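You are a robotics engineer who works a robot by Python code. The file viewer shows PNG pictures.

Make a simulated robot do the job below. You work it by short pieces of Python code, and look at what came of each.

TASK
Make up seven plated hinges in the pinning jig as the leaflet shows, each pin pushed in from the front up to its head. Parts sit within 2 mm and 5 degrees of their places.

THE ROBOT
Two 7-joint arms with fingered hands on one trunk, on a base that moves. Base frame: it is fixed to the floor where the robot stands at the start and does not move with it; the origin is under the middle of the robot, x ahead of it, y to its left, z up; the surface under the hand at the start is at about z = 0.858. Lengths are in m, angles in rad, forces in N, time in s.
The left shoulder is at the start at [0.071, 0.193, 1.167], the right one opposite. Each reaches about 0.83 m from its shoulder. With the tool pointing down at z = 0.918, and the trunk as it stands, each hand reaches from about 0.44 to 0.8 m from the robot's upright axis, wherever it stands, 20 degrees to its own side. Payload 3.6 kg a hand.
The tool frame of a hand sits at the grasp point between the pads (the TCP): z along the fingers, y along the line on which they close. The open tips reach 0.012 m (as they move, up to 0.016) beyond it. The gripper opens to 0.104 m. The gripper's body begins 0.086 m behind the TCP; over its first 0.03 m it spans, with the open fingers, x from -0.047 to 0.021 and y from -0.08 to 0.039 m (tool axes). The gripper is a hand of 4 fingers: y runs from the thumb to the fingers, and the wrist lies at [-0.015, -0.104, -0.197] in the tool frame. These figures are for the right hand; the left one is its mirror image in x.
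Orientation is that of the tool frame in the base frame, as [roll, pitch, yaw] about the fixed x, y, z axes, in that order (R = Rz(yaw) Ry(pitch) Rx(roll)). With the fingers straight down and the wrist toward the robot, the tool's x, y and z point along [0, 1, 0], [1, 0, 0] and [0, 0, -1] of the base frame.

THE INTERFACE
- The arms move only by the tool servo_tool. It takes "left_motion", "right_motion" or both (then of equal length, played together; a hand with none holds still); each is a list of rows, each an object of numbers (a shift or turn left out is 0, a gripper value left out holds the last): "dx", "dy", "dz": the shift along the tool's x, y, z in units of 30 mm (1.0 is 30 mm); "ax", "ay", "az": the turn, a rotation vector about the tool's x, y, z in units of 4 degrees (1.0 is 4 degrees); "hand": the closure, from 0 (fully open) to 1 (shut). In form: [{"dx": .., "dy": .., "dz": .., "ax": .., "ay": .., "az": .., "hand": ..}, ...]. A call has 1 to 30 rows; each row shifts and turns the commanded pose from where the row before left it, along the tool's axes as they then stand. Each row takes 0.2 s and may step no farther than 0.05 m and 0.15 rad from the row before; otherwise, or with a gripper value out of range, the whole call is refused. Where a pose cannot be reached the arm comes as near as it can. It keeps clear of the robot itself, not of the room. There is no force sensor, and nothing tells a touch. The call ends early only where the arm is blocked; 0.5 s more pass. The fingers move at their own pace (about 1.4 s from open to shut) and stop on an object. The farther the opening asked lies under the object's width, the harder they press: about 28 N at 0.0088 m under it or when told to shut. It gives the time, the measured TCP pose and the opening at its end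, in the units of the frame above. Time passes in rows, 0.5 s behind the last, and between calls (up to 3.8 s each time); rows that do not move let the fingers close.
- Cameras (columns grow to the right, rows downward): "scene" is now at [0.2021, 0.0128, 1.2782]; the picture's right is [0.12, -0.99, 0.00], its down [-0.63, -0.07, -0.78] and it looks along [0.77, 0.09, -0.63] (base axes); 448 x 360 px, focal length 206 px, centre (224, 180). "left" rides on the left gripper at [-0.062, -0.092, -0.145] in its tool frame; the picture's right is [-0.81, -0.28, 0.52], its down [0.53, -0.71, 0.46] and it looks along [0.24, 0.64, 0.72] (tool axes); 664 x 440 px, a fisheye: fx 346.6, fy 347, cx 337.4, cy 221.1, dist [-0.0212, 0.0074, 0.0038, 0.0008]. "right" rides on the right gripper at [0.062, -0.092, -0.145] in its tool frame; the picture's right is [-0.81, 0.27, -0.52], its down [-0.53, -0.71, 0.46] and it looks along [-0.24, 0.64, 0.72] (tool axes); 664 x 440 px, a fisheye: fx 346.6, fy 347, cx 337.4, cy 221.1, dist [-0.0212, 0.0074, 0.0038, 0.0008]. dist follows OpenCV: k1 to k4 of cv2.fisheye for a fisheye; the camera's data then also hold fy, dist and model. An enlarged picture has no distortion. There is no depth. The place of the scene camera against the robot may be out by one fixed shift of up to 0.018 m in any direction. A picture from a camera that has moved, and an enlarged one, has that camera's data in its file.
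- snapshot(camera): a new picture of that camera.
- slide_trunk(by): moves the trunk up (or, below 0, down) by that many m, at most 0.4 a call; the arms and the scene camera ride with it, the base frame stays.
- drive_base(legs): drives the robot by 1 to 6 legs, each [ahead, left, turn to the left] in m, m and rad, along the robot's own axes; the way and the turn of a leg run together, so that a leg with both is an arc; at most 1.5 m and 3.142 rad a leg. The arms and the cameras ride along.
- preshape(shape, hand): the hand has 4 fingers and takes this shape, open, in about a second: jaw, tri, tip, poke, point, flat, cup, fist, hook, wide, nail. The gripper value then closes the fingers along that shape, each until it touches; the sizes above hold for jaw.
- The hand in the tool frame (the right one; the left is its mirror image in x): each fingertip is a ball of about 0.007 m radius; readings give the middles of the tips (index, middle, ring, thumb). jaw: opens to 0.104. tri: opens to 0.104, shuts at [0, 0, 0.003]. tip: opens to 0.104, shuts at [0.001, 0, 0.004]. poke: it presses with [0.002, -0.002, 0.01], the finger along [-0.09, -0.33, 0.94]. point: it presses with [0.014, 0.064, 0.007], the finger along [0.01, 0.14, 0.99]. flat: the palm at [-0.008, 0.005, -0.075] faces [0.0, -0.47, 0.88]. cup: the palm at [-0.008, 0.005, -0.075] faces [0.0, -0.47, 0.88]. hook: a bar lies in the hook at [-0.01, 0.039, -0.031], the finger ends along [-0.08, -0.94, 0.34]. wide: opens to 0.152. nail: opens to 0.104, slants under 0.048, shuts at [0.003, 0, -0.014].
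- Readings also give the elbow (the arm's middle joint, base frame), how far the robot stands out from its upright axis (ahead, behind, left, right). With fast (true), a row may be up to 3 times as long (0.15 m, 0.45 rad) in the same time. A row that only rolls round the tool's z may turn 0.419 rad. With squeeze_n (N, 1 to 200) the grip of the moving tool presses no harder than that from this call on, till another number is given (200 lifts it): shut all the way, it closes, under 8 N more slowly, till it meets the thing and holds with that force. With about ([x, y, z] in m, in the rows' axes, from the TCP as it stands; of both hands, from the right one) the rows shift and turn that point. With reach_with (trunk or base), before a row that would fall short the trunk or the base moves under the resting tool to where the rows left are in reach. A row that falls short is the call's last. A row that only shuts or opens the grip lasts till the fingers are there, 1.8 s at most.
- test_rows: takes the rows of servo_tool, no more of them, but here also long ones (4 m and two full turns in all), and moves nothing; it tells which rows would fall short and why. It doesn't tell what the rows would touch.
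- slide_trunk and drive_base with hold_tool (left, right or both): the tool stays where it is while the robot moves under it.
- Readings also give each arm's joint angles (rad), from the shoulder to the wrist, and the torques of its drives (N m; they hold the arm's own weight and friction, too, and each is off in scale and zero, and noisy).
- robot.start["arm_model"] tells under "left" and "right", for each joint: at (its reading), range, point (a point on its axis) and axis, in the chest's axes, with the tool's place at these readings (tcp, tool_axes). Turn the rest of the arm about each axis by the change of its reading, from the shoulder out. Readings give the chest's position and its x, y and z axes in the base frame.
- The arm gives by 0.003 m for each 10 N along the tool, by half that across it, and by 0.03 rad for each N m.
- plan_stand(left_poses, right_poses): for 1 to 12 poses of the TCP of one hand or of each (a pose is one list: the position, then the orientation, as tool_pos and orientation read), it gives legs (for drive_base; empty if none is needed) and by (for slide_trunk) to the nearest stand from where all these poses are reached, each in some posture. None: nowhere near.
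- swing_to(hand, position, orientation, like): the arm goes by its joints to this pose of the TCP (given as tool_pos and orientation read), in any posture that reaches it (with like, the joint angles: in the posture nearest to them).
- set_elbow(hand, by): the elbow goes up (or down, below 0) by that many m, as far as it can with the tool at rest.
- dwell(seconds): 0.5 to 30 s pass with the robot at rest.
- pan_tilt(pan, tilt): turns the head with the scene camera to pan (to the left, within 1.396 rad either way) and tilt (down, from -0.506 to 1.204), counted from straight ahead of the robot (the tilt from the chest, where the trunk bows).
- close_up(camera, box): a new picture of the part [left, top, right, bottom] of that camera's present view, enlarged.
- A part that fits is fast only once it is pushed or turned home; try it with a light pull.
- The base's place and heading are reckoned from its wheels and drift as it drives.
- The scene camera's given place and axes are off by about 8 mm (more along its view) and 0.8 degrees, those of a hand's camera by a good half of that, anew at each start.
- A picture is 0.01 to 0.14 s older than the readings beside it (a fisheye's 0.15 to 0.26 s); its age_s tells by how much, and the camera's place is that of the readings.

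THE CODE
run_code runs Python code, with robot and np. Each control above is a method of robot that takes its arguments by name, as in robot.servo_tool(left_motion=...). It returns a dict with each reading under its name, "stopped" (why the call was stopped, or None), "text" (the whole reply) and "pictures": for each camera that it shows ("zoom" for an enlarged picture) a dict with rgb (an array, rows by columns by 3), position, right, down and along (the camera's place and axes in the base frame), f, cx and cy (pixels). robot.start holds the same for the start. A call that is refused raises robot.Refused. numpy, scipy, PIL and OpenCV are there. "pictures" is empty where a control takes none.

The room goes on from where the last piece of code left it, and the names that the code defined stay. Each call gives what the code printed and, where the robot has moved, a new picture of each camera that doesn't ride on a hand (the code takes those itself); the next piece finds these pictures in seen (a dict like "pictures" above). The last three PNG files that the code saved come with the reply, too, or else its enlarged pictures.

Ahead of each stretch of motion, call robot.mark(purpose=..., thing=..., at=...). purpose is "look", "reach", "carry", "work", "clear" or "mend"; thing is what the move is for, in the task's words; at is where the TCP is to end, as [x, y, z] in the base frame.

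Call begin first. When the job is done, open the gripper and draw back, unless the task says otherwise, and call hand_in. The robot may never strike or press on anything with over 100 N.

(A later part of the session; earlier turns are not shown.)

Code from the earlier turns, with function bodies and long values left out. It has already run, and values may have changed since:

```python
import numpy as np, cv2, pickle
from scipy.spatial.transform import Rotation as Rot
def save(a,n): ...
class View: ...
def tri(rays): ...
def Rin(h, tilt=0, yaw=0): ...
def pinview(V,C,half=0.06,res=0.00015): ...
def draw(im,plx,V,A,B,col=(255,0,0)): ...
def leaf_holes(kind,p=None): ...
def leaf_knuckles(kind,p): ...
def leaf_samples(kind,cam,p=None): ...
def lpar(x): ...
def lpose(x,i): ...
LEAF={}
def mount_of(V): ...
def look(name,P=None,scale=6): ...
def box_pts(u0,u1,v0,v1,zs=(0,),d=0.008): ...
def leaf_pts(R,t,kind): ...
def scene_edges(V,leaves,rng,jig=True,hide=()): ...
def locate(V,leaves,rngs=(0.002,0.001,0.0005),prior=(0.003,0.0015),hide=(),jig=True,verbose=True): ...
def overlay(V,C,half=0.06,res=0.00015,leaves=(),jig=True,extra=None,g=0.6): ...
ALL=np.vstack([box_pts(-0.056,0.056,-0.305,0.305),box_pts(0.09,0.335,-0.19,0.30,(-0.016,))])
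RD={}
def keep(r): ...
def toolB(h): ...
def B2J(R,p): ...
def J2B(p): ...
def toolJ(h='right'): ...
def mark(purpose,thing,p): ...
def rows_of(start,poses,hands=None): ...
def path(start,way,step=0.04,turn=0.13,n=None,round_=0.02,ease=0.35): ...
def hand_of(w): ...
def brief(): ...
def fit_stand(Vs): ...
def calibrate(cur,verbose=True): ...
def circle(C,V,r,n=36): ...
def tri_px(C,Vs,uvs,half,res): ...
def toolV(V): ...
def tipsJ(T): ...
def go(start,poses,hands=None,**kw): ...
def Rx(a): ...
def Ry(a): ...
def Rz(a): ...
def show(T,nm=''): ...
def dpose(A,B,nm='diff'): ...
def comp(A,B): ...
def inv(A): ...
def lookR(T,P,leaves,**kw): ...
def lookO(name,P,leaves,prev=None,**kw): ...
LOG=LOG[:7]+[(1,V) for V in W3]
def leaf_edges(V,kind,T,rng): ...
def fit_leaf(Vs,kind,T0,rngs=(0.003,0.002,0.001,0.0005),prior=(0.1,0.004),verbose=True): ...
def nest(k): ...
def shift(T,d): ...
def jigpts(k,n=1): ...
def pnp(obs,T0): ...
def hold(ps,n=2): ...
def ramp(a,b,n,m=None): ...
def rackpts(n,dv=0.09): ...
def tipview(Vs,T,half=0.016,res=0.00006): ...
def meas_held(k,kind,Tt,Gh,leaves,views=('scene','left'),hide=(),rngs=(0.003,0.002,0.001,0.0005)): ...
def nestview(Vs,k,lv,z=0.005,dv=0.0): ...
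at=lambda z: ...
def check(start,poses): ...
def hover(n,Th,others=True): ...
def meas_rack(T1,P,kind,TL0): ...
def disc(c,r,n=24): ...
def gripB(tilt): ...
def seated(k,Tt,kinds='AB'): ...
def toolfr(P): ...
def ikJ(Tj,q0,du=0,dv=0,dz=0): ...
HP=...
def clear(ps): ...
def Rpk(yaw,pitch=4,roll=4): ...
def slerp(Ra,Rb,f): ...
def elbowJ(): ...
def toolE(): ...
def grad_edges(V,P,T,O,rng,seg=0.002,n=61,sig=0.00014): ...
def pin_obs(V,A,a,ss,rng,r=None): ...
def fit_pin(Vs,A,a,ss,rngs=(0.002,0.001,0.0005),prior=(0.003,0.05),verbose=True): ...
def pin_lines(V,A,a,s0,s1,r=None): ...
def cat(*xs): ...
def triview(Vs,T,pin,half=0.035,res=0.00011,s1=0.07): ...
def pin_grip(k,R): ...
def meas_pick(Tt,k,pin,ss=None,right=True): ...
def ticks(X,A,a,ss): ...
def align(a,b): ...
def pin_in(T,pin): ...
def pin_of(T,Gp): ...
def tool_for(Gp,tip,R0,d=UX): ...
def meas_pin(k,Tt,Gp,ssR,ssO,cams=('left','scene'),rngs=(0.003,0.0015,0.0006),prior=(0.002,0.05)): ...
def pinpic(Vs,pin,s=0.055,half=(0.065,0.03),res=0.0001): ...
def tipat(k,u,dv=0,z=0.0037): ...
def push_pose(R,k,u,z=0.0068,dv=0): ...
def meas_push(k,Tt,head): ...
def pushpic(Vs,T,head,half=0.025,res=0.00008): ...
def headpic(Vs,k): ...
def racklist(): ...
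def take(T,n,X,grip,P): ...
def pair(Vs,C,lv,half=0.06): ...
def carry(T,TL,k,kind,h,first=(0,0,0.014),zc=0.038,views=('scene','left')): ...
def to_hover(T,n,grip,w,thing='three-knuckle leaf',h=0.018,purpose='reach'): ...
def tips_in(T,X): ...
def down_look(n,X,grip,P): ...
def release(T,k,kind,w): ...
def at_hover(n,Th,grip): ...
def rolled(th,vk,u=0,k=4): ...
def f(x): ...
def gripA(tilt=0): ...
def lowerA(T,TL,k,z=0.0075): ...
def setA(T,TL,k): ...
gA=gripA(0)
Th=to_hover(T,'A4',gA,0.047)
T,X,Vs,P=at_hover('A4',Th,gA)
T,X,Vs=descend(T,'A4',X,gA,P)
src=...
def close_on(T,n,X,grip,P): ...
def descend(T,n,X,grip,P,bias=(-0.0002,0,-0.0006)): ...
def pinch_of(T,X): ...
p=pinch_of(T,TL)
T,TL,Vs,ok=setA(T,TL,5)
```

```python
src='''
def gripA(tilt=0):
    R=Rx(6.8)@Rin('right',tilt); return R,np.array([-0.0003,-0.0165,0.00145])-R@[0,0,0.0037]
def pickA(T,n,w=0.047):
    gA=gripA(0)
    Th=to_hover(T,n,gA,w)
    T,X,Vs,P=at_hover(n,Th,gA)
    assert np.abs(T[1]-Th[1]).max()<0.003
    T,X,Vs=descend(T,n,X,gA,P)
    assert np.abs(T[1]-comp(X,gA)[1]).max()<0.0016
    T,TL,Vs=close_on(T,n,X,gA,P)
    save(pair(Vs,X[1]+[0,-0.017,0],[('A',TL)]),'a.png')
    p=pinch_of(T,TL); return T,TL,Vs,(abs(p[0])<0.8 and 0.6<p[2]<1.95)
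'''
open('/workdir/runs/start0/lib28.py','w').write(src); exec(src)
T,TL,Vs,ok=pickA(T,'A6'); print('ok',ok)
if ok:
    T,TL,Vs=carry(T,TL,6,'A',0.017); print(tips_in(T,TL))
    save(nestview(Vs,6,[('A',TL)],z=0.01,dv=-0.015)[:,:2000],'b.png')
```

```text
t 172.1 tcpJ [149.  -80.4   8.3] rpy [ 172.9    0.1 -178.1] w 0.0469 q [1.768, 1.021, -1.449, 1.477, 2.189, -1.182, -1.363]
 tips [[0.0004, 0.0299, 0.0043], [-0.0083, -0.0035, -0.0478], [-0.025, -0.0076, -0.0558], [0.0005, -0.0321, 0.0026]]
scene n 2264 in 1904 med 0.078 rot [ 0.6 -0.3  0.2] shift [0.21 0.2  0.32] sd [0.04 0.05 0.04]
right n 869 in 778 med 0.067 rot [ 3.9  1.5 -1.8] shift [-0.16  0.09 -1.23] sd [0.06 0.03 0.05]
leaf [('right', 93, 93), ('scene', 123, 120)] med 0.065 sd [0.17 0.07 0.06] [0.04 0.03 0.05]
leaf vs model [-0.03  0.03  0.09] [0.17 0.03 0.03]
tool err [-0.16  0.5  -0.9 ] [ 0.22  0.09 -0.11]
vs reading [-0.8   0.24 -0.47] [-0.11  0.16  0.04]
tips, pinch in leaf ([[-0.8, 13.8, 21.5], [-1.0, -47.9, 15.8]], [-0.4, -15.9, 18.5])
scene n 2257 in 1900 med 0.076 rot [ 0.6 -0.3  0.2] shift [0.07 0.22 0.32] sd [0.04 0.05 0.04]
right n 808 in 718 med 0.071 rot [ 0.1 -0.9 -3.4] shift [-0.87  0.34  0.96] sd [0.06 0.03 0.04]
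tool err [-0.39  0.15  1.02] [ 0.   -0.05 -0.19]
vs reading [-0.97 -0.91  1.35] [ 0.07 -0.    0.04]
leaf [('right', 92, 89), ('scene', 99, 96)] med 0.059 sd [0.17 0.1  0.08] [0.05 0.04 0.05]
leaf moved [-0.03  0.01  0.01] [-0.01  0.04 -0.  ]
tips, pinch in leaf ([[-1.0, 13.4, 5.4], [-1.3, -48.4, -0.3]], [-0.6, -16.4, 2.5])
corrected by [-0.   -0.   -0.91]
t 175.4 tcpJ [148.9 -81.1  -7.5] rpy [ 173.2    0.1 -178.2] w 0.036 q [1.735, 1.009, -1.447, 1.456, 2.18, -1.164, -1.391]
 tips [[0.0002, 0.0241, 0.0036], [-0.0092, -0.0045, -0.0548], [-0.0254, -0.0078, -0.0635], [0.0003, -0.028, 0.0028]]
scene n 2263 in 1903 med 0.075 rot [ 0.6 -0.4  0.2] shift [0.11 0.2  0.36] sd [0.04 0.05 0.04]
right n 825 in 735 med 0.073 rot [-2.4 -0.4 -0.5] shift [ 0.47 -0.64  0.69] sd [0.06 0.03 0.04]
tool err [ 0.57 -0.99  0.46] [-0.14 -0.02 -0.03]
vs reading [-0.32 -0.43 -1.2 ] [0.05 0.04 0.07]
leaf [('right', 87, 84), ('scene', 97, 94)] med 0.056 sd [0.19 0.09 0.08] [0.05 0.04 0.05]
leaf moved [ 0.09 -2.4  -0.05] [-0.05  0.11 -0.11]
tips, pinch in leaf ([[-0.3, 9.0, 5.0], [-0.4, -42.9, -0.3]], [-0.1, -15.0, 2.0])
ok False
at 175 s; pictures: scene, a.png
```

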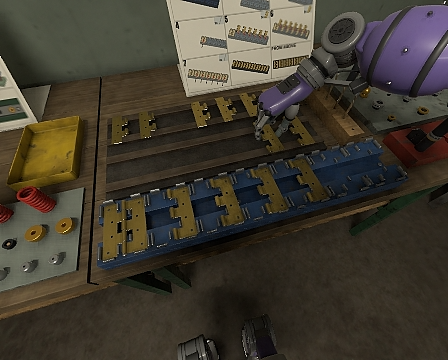

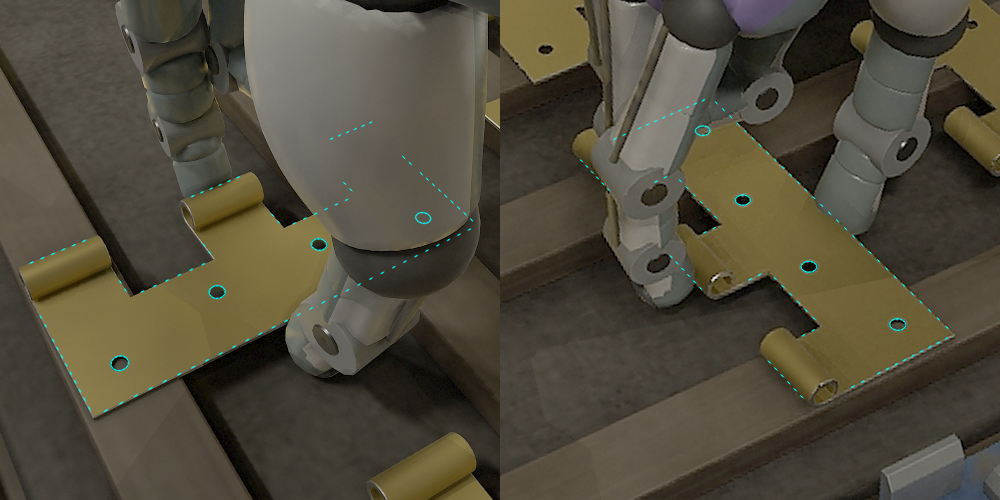

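```python
T,TL,Vs=carry(T,TL,6,'A',0.017); print(tips_in(T,TL))
save(nestview(Vs,6,[('A',TL)],z=0.01,dv=-0.015)[:,:2000],'b.png')
d=TL[1]-nest(6)[1]
if np.abs(d[:2]).max()<0.002 and d[2]>0.0145: T,TL,Vs,ok=setA(T,TL,6)
```

```text
t 178.7 tcpJ [   1.  -190.6   22.9] rpy [ 173.     0.1 -179.8] w 0.0352 q [1.611, 1.592, -1.388, 1.864, 2.302, -1.196, -1.562]
 tips [[0.0002, 0.0241, 0.0036], [-0.0093, -0.0031, -0.0564], [-0.0255, -0.0053, -0.0638], [0.0015, -0.0283, 0.0031]]
right n 324 in 302 med 0.054 rot [5.2 2.4 4.5] shift [ 1.02 -1.37 -1.89] sd [0.12 0.1  0.18]
tool err [ 0.22 -0.38 -1.5 ] [0.3  0.14 0.26]
scene n 2357 in 2007 med 0.077 rot [ 0.5 -0.4  0.2] shift [0.05 0.28 0.33] sd [0.04 0.05 0.04]
left n 1106 in 909 med 0.088 rot [ 0.7 -0.9  0.5] shift [ 0.29  0.1  -0.1 ] sd [0.08 0.08 0.08]
leaf [('right', 88, 77), ('scene', 87, 79), ('left', 24, 16)] med 0.075 sd [0.14 0.07 0.08] [0.04 0.04 0.04]
slip [-0.25  0.36 -0.38] [ 1.17 -0.64  0.24]
leaf vs nest [-0.11  0.01 15.19] [ 1.46 -0.5   0.5 ]
([[0.1, 8.7, 5.2], [-1.6, -43.5, 0.6]], [0.1, -15.3, 2.7])
t 180.0 tcpJ [  -1.5 -190.4   15.3] rpy [174.4  -0.3 179.7] w 0.0351 q [1.6, 1.587, -1.391, 1.873, 2.271, -1.176, -1.538]
 tips [[0.0002, 0.0241, 0.0036], [-0.0093, -0.0031, -0.0564], [-0.0255, -0.0053, -0.0638], [0.0015, -0.0283, 0.0031]]
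right n 381 in 347 med 0.053 rot [ 0.3 -1.3  0.2] shift [ 0.03 -0.26 -0.63] sd [0.09 0.1  0.16]
tool err [ 0.19 -0.2  -0.52] [ 0.02 -0.08  0.01]
scene n 2350 in 2004 med 0.075 rot [ 0.6 -0.3  0.2] shift [0.07 0.27 0.33] sd [0.04 0.05 0.04]
leaf [('right', 88, 79), ('scene', 86, 78)] med 0.089 sd [0.18 0.09 0.09] [0.05 0.05 0.05]
slip [-0.18 -0.04  0.22] [ 0.04  0.82 -1.13]
leaf vs nest [-0.88 -0.54  7.2 ] [ 0.06  0.75 -1.12]
ok False
at 180 s; pictures: scene, b.png, a.png
```

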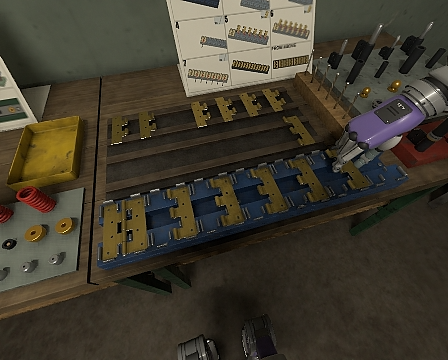

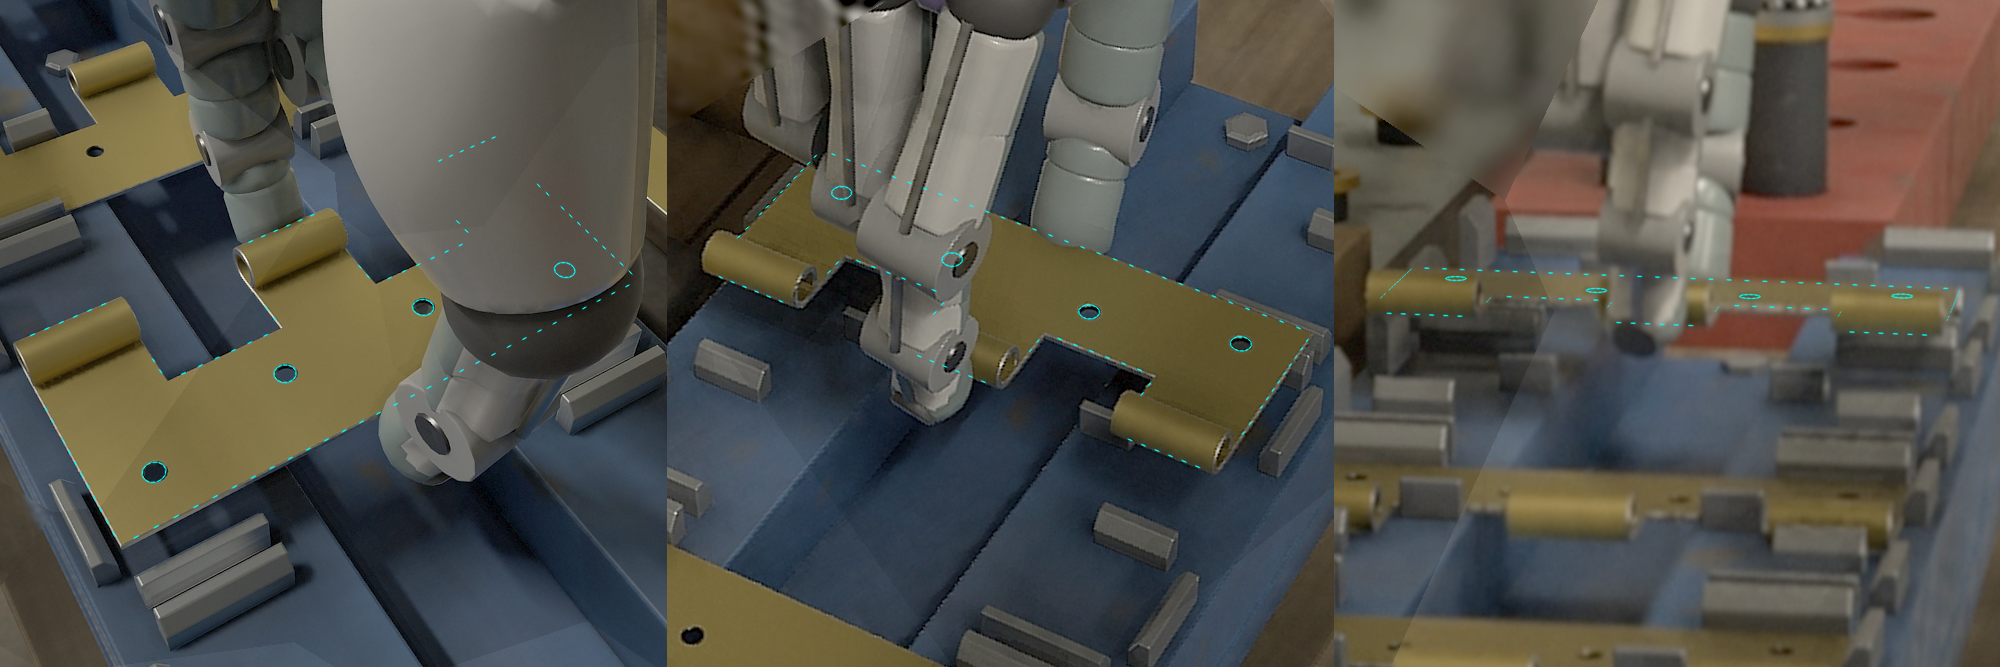

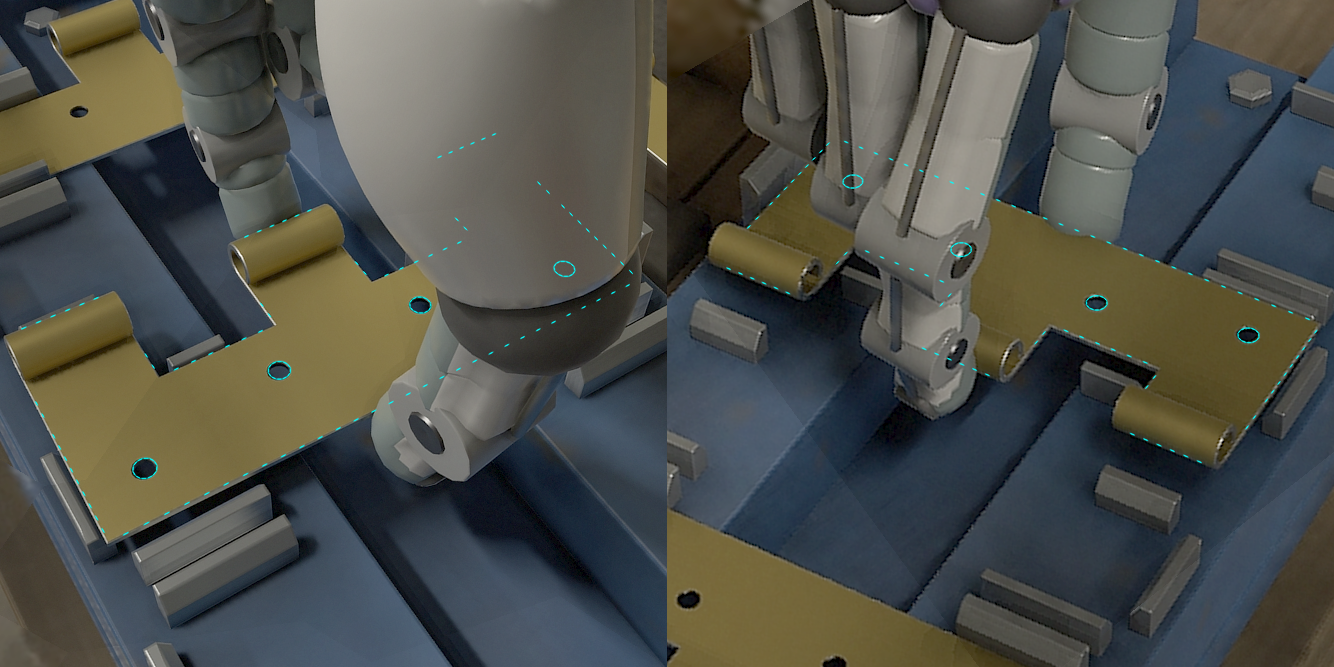

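```python
T,Vs=release(T,6,'A',0.047); TL=LEAF['A#6']
save(nestview(Vs,6,[('A',TL)],z=0.0,dv=-0.015)[:,:2000],'a.png')
# room for the hand at nest 7
g=gripA(0); Tn=comp(nest(7),g); W=HP[:,:3]@Tn[0].T+Tn[1]; print((W*1000).round(0)); print(elbowJ()*1000)
S=look('scene',box_pts(-0.1,0.1,-0.45,-0.2,(0,0.1,0.2),d=0.02),scale=3)
save(overlay(S,np.array([0,-0.33,0.08]),0.16,0.0003,jig=False,extra=cat(*[circle(w,S,r) for w,r in zip(W,HP[:,3])])),'b.png')
```

```text
t 181.3 tcpJ [  -1.6 -190.4   15.5] rpy [174.4  -0.3 179.7] w 0.0466 q [1.6, 1.587, -1.389, 1.873, 2.271, -1.176, -1.538]
 tips [[0.0, 0.0305, 0.0034], [-0.0096, -0.0032, -0.0488], [-0.0248, -0.0075, -0.0568], [0.0001, -0.032, 0.0028]]
scene n 2360 in 2002 med 0.075 rot [ 0.5 -0.2  0.2] shift [0.2  0.24 0.35] sd [0.04 0.05 0.04]
left n 1165 in 961 med 0.085 rot [ 0.6 -0.9  0.6] shift [ 0.32  0.02 -0.19] sd [0.08 0.08 0.07]
right n 384 in 361 med 0.048 rot [-0.3 -0.3  0.3] shift [ 0.08 -0.13  0.4 ] sd [0.09 0.11 0.16]
leaf [('right', 83, 79), ('scene', 69, 61), ('left', 26, 12)] med 0.084 sd [0.19 0.1  0.1 ] [0.04 0.05 0.05]
A in nest [ 0.15  0.02 -0.05] [0.28 0.06 0.08]
[[  15. -405.  188.]
 [ -62. -387.  138.]
 [  35. -252.   79.]
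 [  35. -247.   34.]
 [ -10. -250.   59.]
 [  15. -343.  123.]
 [  -0. -334.   49.]
 [  -0. -278.    2.]]
[-259.727  -368.8162  281.9918]
at 181 s; pictures: scene, a.png, b.png
```

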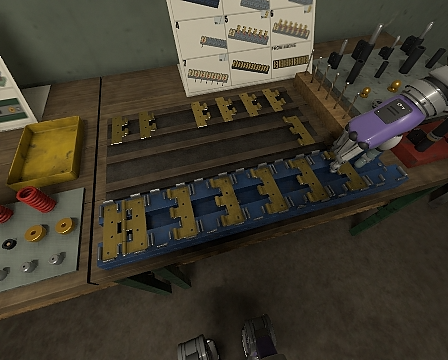

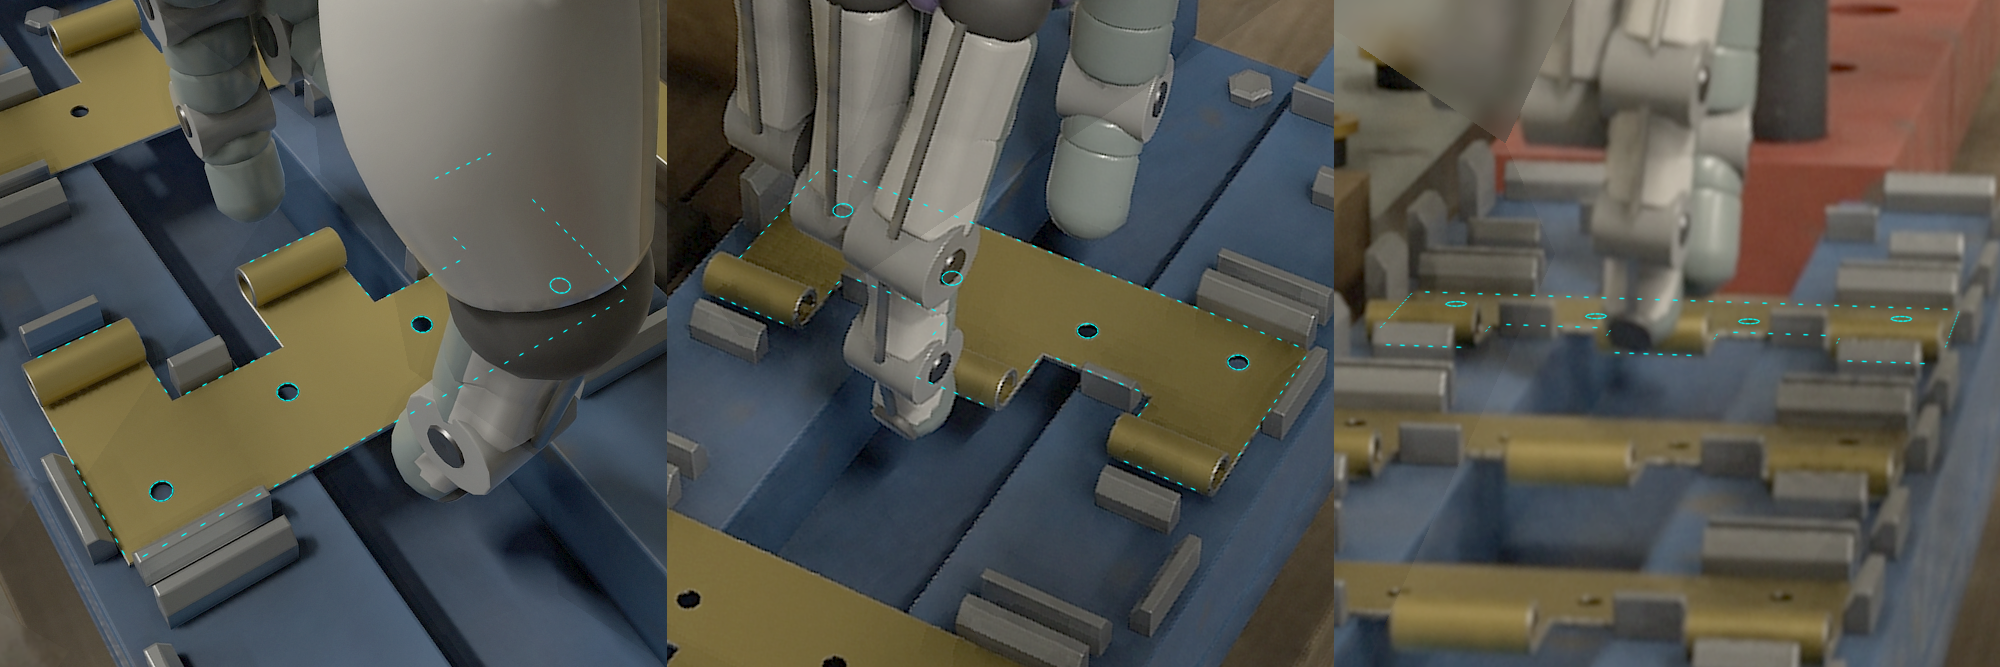

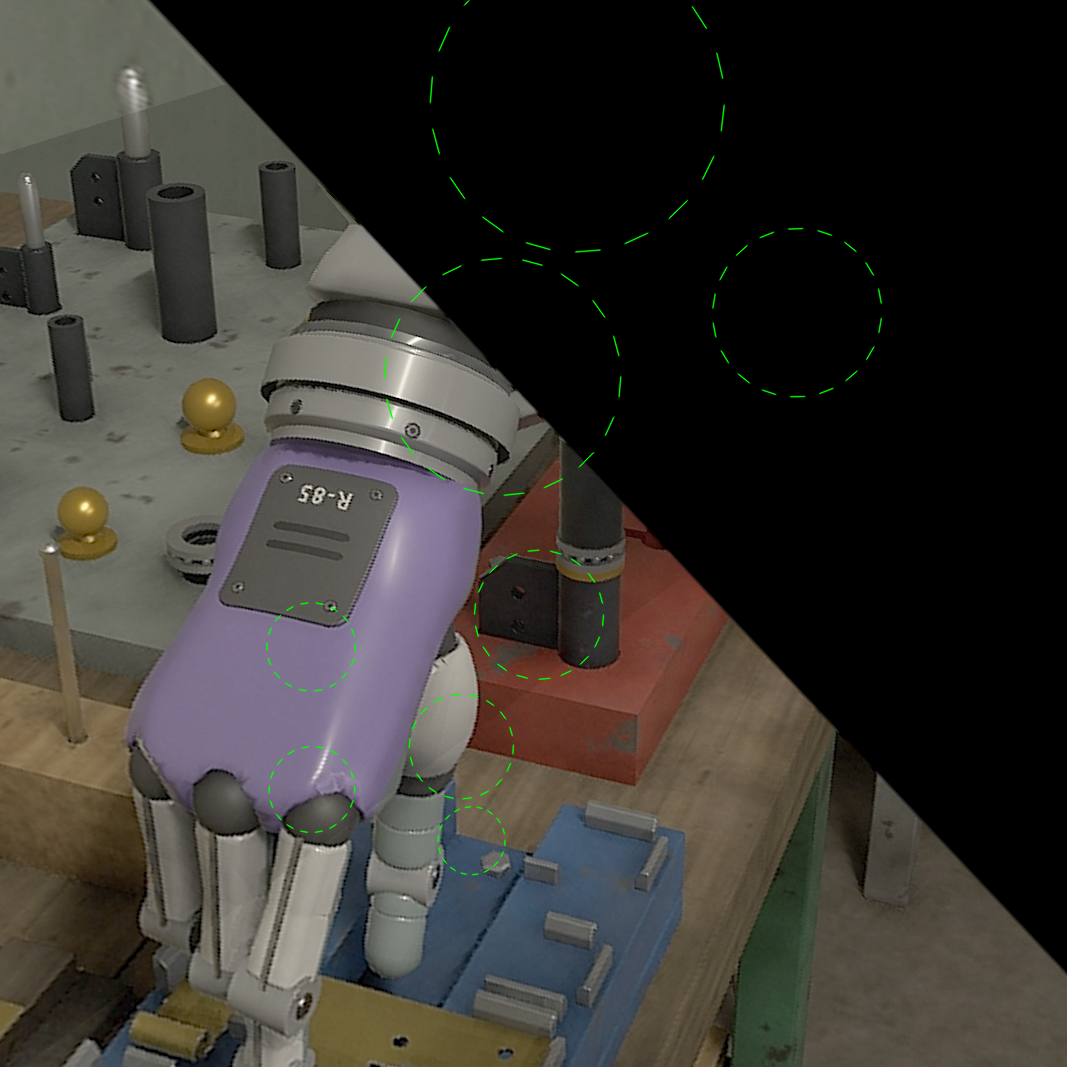

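```python
Pq=box_pts(-0.1,0.1,-0.42,-0.2,(0,0.06,0.12,0.18,0.24),d=0.02)
L=lookO('left',np.vstack([Pq,ALL[::3]]),list(LEAF)); S=lookO('scene',np.vstack([Pq,ALL[::3]]),list(LEAF))
print(L.t*1000,S.t*1000)
Wn=HP[:,:3]@T[0].T+T[1]
Cq=np.array([0,-0.32,0.12])
pl=np.array([[0.002,-0.39,z] for z in (0.0,0.025,0.05,0.075,0.1,0.125)])
def ex(X): return cat(*[circle(w,X,r) for w,r in zip(Wn,HP[:,3])],*[circle(p,X,0.002,8) for p in pl])
save(overlay(L,Cq,0.15,0.0002,jig=False,extra=ex(L)),'a.png')
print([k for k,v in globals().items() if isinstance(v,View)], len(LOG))
```

```text
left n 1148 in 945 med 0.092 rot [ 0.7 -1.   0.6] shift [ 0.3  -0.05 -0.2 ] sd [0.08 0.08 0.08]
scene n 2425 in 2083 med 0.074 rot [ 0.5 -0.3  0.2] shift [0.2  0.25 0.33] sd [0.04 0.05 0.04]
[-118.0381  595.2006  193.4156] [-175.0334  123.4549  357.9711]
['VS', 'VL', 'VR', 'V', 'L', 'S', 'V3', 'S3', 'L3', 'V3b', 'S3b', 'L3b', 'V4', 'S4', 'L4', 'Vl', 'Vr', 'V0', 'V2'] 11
at 181 s; pictures: a.png
```

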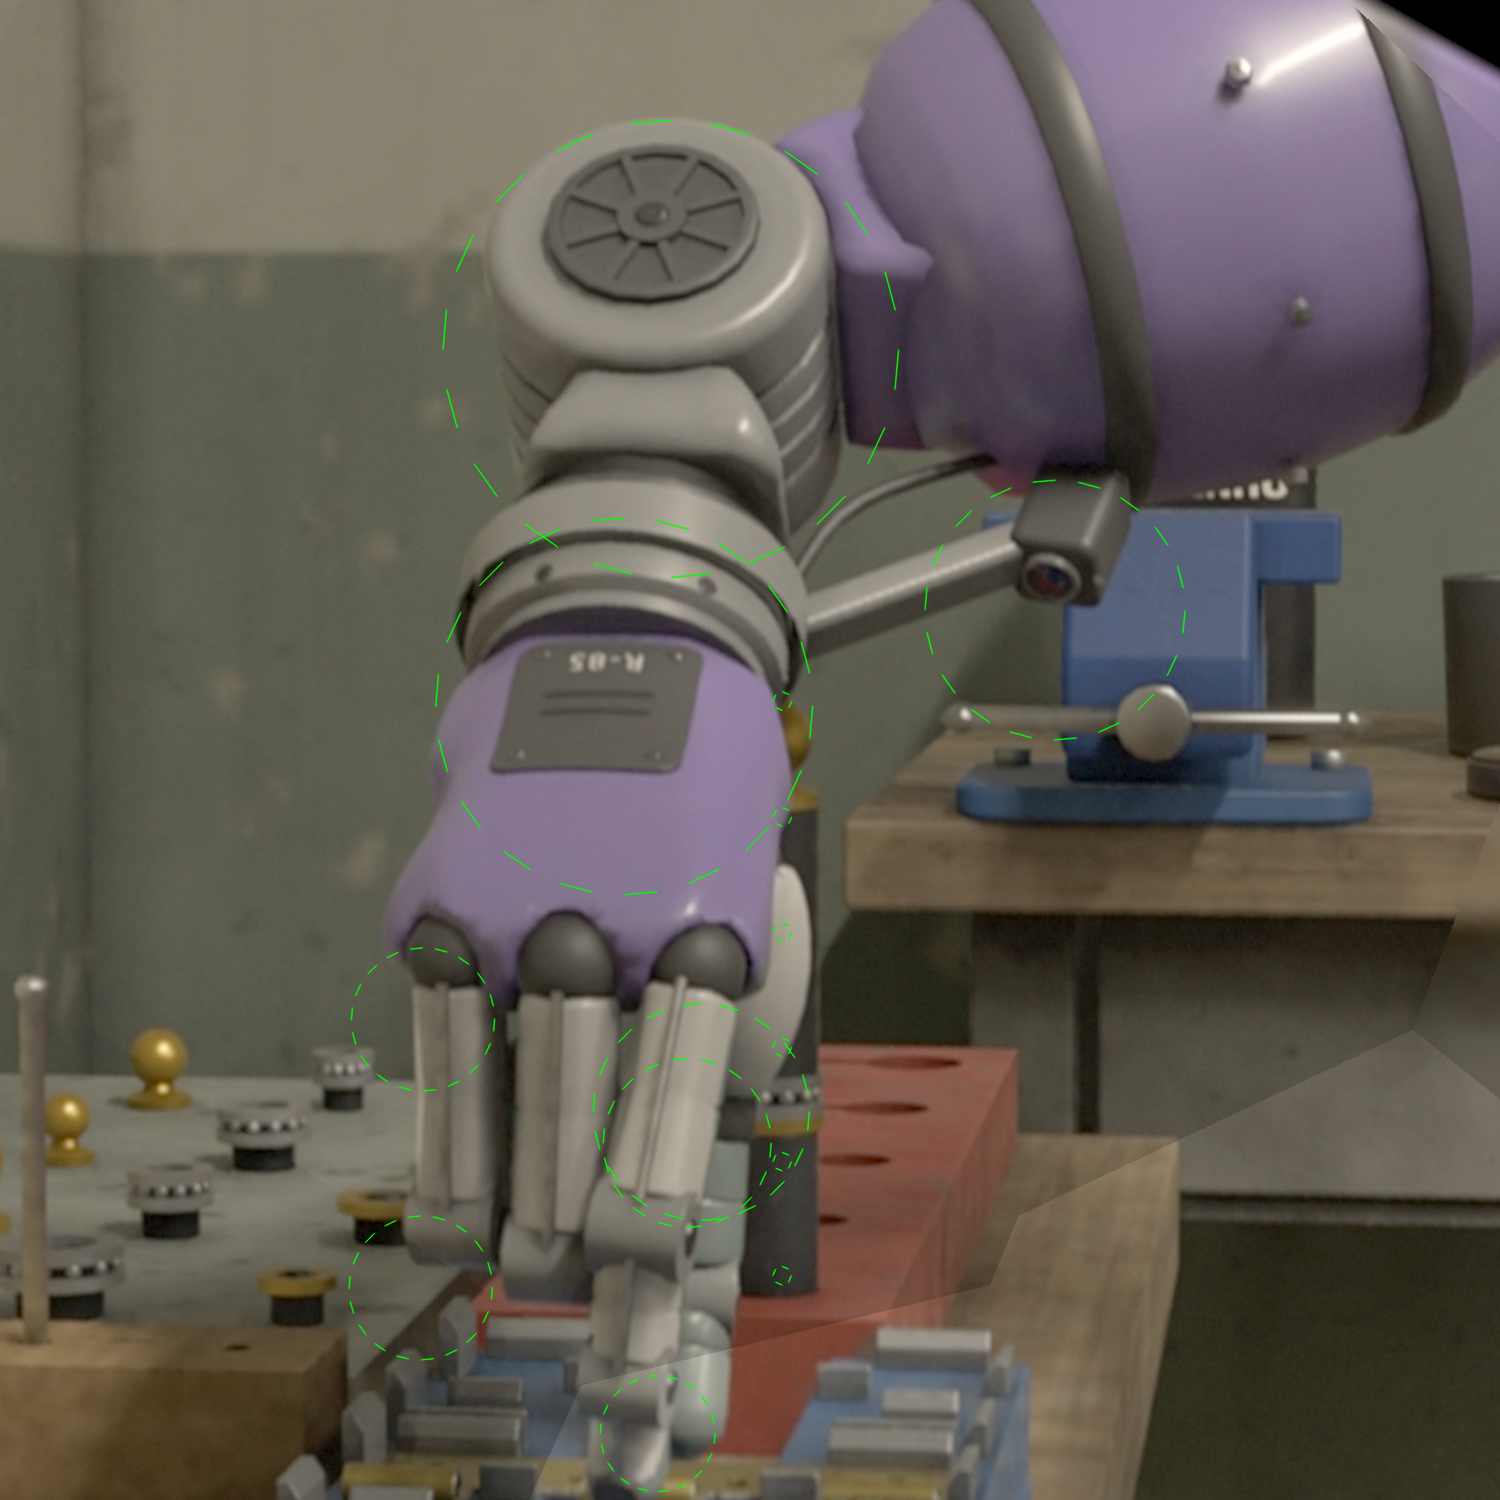

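```python
pL=pinview(L,Cq,0.15,0.0002); pS=pinview(S,np.array([0,-0.33,0.08]),0.16,0.0003)
print(tri([(L.t,pL.at((785,1098))[0]-L.t),(S.t,pS.at((591,545))[0]-S.t)]))
print(tri([(L.t,pL.at((779,1290))[0]-L.t),(S.t,pS.at((590,652))[0]-S.t)]))
q=np.array(RD['right_joint angles'])
for t in (0,-5,-10):
    g=gripA(t); Tg=comp(LEAF['A7'],g); Tn=shift(comp(nest(7),g),[0,0,0.0075])
    print(t,check(T,[shift(T,[0,0,0.03]),shift(Tg,[0,0,0.02]),Tg,shift(Tg,[0,0,0.04]),shift(Tn,[0,0,0.03]),Tn]),ikJ(Tg,q),ikJ(Tn,q))
```

```text
(array([ 0.0034, -0.3964,  0.0385]), [np.float64(0.0013334679029694543), np.float64(0.0013334679029694612)])
(array([ 0.0037, -0.3959, -0.0042]), [np.float64(0.000366594785490177), np.float64(0.00036659478549010713)])
0 True (array([ 1.4261,  1.0187, -0.9461,  1.2745,  2.012 , -1.4517, -1.493 ]), np.float64(1.4876306972347673e-16), np.float64(0.5554218710895995)) (array([ 1.438 ,  1.5861, -1.2466,  1.5559,  2.3662, -1.3818, -1.8062]), np.float64(3.11528230775122e-16), np.float64(0.49612315849252786))
-5 True (array([ 1.493 ,  0.9645, -1.0045,  1.1711,  2.0215, -1.5355, -1.4763]), np.float64(1.8573752750959052e-16), np.float64(0.4716170411182645)) (array([ 1.3873,  1.5255, -1.1616,  1.4944,  2.3256, -1.4775, -1.732 ]), np.float64(2.772469201462921e-16), np.float64(0.5295902958421395))
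-10 True (array([ 1.5558,  0.9052, -1.066 ,  1.0552,  2.0345, -1.6171, -1.4689]), np.float64(1.8795138039059208e-16), np.float64(0.38999445502552366)) (array([ 1.3834,  1.4618, -1.1233,  1.4282,  2.2858, -1.5754, -1.6643]), np.float64(2.3209477248203613e-16), np.float64(0.43173702394655855))
at 181 s; pictures: scene
```

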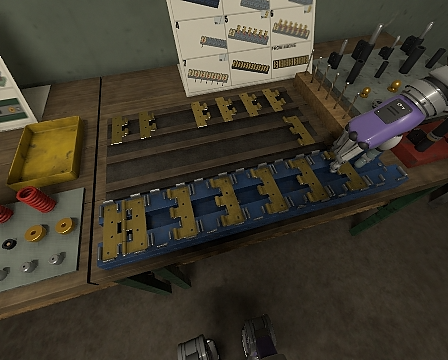

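```python
src='''
def gripA(tilt=0):
    R=Rx(6.5)@Rin('right',tilt); return R,np.array([-0.0002,-0.0162,0.0012])-R@[0,0,0.0037]
def pickA(T,n,w=0.047,tilt=0):
    gA=gripA(tilt)
    Th=to_hover(T,n,gA,w)
    T,X,Vs,P=at_hover(n,Th,gA)
    assert np.abs(T[1]-Th[1]).max()<0.003
    T,X,Vs=descend(T,n,X,gA,P,bias=(-0.0001,0,-0.0009))
    assert np.abs(T[1]-comp(X,gA)[1]).max()<0.0016
    T,TL,Vs=close_on(T,n,X,gA,P)
    save(pair(Vs,X[1]+[0,-0.017,0],[('A',TL)]),'a.png')
    p=pinch_of(T,TL); return T,TL,Vs,(abs(p[0])<0.8 and 0.5<p[2]<1.95)
'''
open('/workdir/runs/start0/lib29.py','w').write(src); exec(src)
T,TL,Vs,ok=pickA(T,'A7',tilt=-5); print('ok',ok)
if ok:
    T,TL,Vs=carry(T,TL,7,'A',0.0175); print(tips_in(T,TL))
    save(nestview(Vs,7,[('A',TL)],z=0.01,dv=-0.015)[:,:2000],'b.png')
    L=lookO('left',np.vstack([Pq,ALL[::3]]),list(LEAF)); save(overlay(L,np.array([0,-0.39,0.12]),0.09,0.0002,jig=False,extra=circle(np.array([0.0035,-0.396,0.118]),L,0.0065)),'c.png')
```

```text
t 183.8 tcpJ [ 147.4 -163.5    8.8] rpy [ 173.8   -5.2 -178.6] w 0.0466 q [1.775, 1.033, -1.426, 1.215, 2.238, -1.426, -1.504]
 tips [[0.0, 0.0305, 0.0034], [-0.0094, -0.0045, -0.0481], [-0.0245, -0.0064, -0.0558], [0.0001, -0.032, 0.0028]]
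scene n 2404 in 2022 med 0.081 rot [ 0.6 -0.3  0.2] shift [0.15 0.25 0.35] sd [0.04 0.05 0.04]
right n 715 in 647 med 0.071 rot [-4.2  4.8 -1.4] shift [0.51 2.23 0.17] sd [0.1  0.04 0.06]
leaf [('right', 88, 88), ('scene', 119, 115)] med 0.056 sd [0.16 0.07 0.07] [0.04 0.03 0.05]
leaf vs model [-0.04  0.04  0.08] [ 0.14  0.03 -0.05]
tool err [-0.03  1.57 -0.51] [-0.24  0.27 -0.08]
vs reading [ 0.23  0.55 -0.85] [ 0.08  0.06 -0.07]
tips, pinch in leaf ([[-0.1, 15.7, 22.2], [-0.2, -46.6, 16.1]], [-0.2, -14.6, 18.6])
scene n 2405 in 2036 med 0.078 rot [ 0.5 -0.3  0.2] shift [0.12 0.21 0.32] sd [0.04 0.05 0.04]
right n 598 in 528 med 0.068 rot [ 0.9 -2.  -0.9] shift [-0.82 -0.4   0.84] sd [0.11 0.04 0.06]
tool err [-0.44 -0.33  1.04] [ 0.05 -0.12 -0.05]
vs reading [-0.72  0.32 -0.22] [ 0.05 -0.03 -0.05]
leaf [('right', 91, 89), ('scene', 102, 98)] med 0.056 sd [0.16 0.09 0.08] [0.04 0.04 0.05]
leaf moved [-0.09  0.03  0.06] [0.03 0.03 0.03]
tips, pinch in leaf ([[-0.5, 13.7, 5.9], [-2.0, -48.5, -0.4]], [-0.5, -16.5, 2.2])
corrected by [-0.   -0.   -0.89]
t 187.0 tcpJ [ 148.3 -165.7   -9.2] rpy [ 173.5   -4.9 -178.7] w 0.0355 q [1.737, 1.023, -1.419, 1.185, 2.238, -1.41, -1.545]
 tips [[-0.0001, 0.0231, 0.0051], [-0.0081, -0.0031, -0.0546], [-0.0248, -0.0068, -0.0617], [-0.0002, -0.0287, 0.0033]]
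scene n 2399 in 2019 med 0.079 rot [ 0.6 -0.4  0.2] shift [0.09 0.28 0.31] sd [0.04 0.05 0.04]
right n 588 in 525 med 0.068 rot [-3.  -0.4 -0.4] shift [ 0.41 -0.3   0.85] sd [0.11 0.04 0.06]
tool err [ 0.51 -0.74  0.55] [-0.17 -0.02 -0.02]
vs reading [-0.64  0.11  0.45] [ 0.05 -0.04 -0.03]
leaf [('right', 90, 87), ('scene', 99, 92)] med 0.055 sd [0.16 0.09 0.08] [0.04 0.04 0.05]
leaf moved [ 0.16 -3.18  0.43] [ 0.55 -0.1  -0.3 ]
tips, pinch in leaf ([[-0.2, 9.0, 2.5], [0.3, -42.7, -1.0]], [-0.1, -14.1, 1.5])
ok True
t 190.6 tcpJ [  -0.1 -277.2   21.6] rpy [ 173.7   -4.9 -179.2] w 0.0 q [1.691, 1.546, -1.435, 1.527, 2.325, -1.485, -1.703]
 tips [[0.0008, 0.0064, 0.0038], [-0.0078, -0.0028, -0.057], [-0.0249, -0.0051, -0.0625], [-0.0003, -0.0046, 0.0029]]
Traceback (most recent call last):
  File "code121", line 19, in <module>
    T,TL,Vs=carry(T,TL,7,'A',0.0175); print(tips_in(T,TL))
            ~~~~~^^^^^^^^^^^^^^^^^^^
AssertionError: leaf lost
at 191 s; pictures: scene, a.png
```

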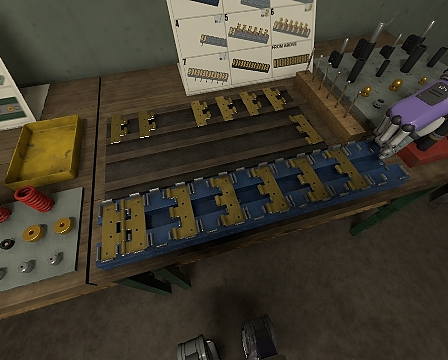

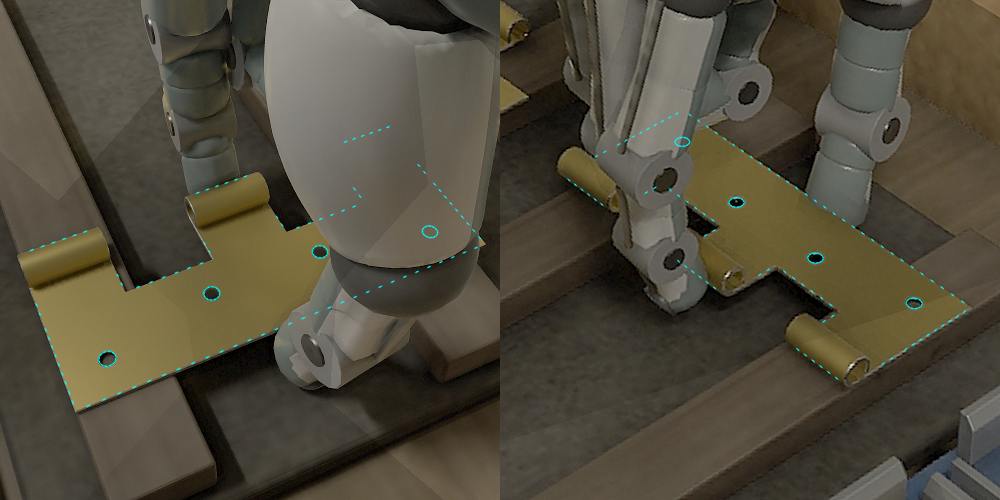

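```python
lv=list(LEAF); P=box_pts(0.07,0.22,-0.23,-0.1,(-0.016,0.0))
S=lookO('scene',np.vstack([P,ALL[::3]]),lv); L=lookO('left',np.vstack([P,Pq,ALL[::3]]),lv)
X=fit_leaf([S,L],'A',TL,(0.005,0.003,0.002,0.001,0.0005)); dpose(X,TL,'moved'); show(X)
save(np.hstack([overlay(V,TL[1]+[0,-0.017,0],0.075,0.00016,leaves=[('A',X)],jig=False) for V in (S,L)]),'a.png')
save(overlay(L,np.array([0,-0.39,0.12]),0.09,0.0002,jig=False,extra=circle(np.array([0.0035,-0.396,0.118]),L,0.0065)),'c.png')
```

```text
scene n 2365 in 2001 med 0.076 rot [ 0.6 -0.3  0.2] shift [0.05 0.23 0.35] sd [0.04 0.05 0.04]
left n 1136 in 896 med 0.098 rot [ 0.7 -0.9  0.4] shift [ 0.41  0.06 -0.13] sd [0.08 0.08 0.08]
leaf [('scene', 16, 9), ('left', 13, 9)] med 0.120 sd [0.62 0.16 0.47] [0.22 0.31 0.16]
moved [-2.3   1.93  4.09] [ 6.05 -0.32 -2.5 ]
 [ 144.87 -148.61  -11.59] [ 6.78 -0.29 -2.01]
at 191 s; pictures: a.png, c.png
```

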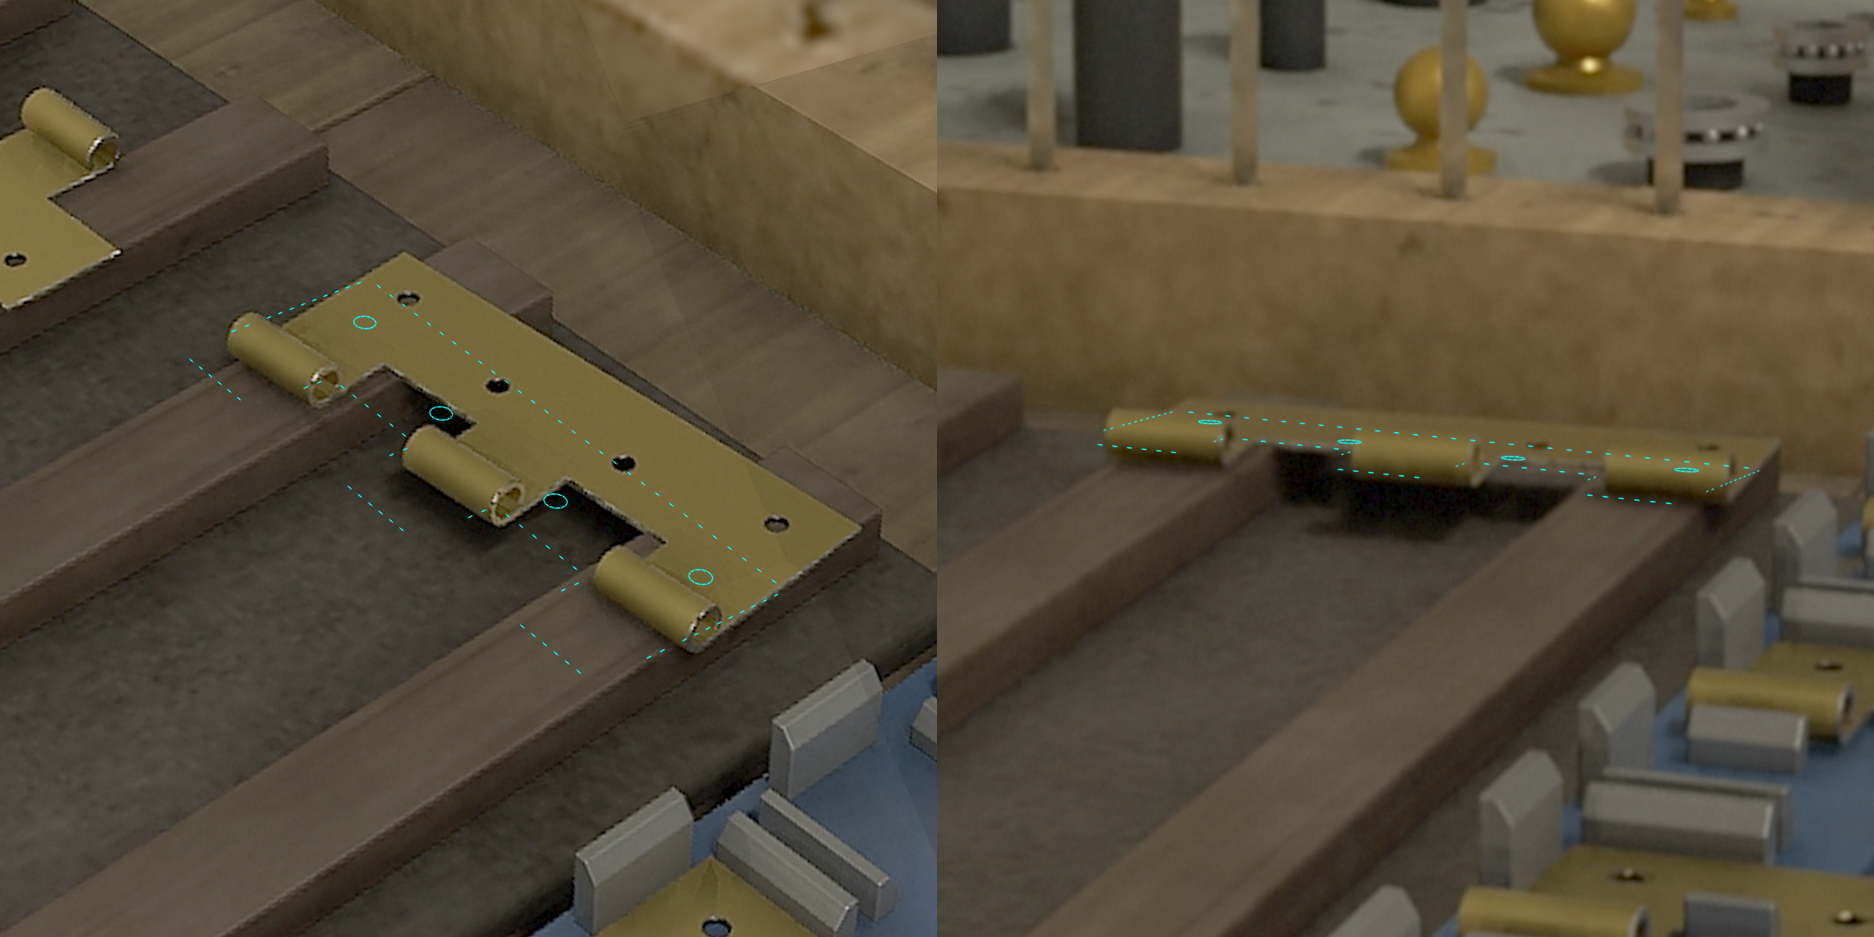

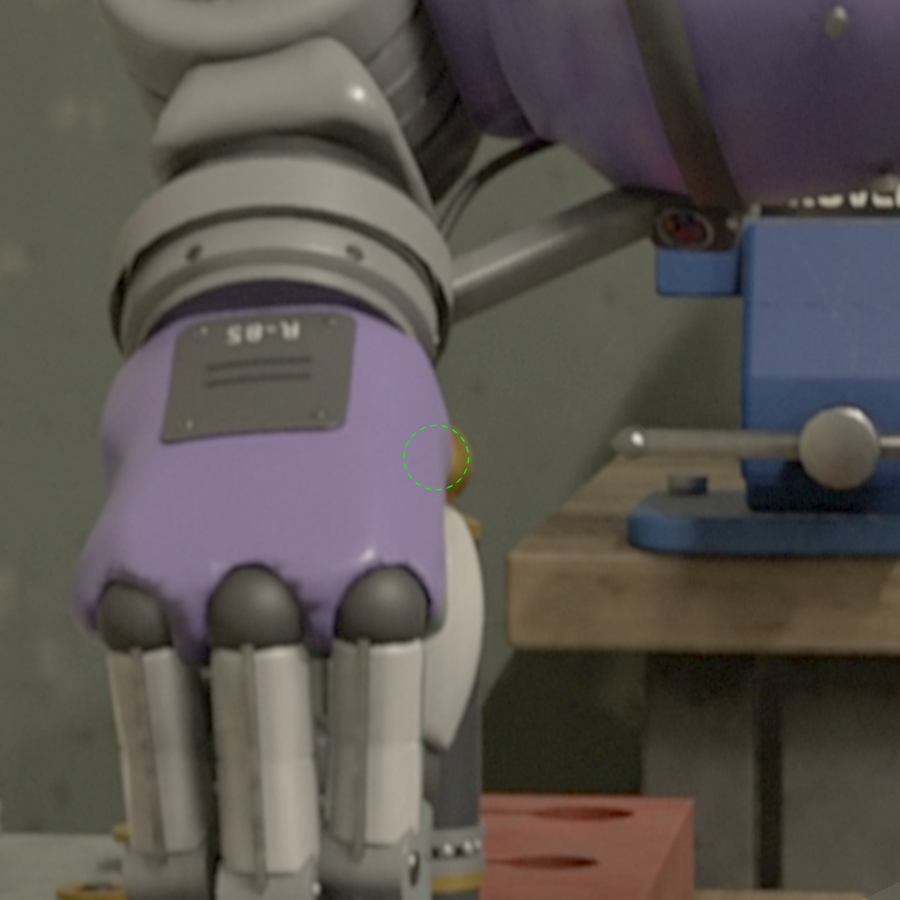

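```python
X=fit_leaf([S,L],'A',(Rz(-1)@TL[0]@Rx(-0.7),TL[1]+[-0.003,-0.0165,-0.0004]),(0.004,0.003,0.002,0.001,0.0005)); show(X,'now'); XA7=X
tips=np.array([[-0.0001,0.0231,0.0051],[-0.0002,-0.0287,0.0033]])@T[0].T+T[1]
def edge_lines(TL):
    P=np.array([[u,-0.03727,z] for z in (0,0.0011) for u in np.arange(-0.014,0.014,0.002)]); return P@TL[0].T+TL[1],(P+[0.001,0,0])@TL[0].T+TL[1]
save(np.vstack([np.hstack([overlay(V,c,0.016,0.00004,jig=False,extra=cat(circle(c,V,r),edge_lines(TL))) for V in Vs]) for c,r in zip(tips,(0.0068,0.0075))]),'b.png')
save(np.hstack([overlay(V,X[1]+[0,-0.017,0],0.075,0.00016,leaves=[('A',X)],jig=False) for V in (S,L)]),'a.png')
```

```text
leaf [('scene', 129, 127), ('left', 19, 16)] med 0.045 sd [0.17 0.07 0.1 ] [0.11 0.12 0.13]
now [ 143.94 -163.43  -16.47] [ 0.17 -0.04  3.31]
at 191 s; pictures: b.png, a.png
```

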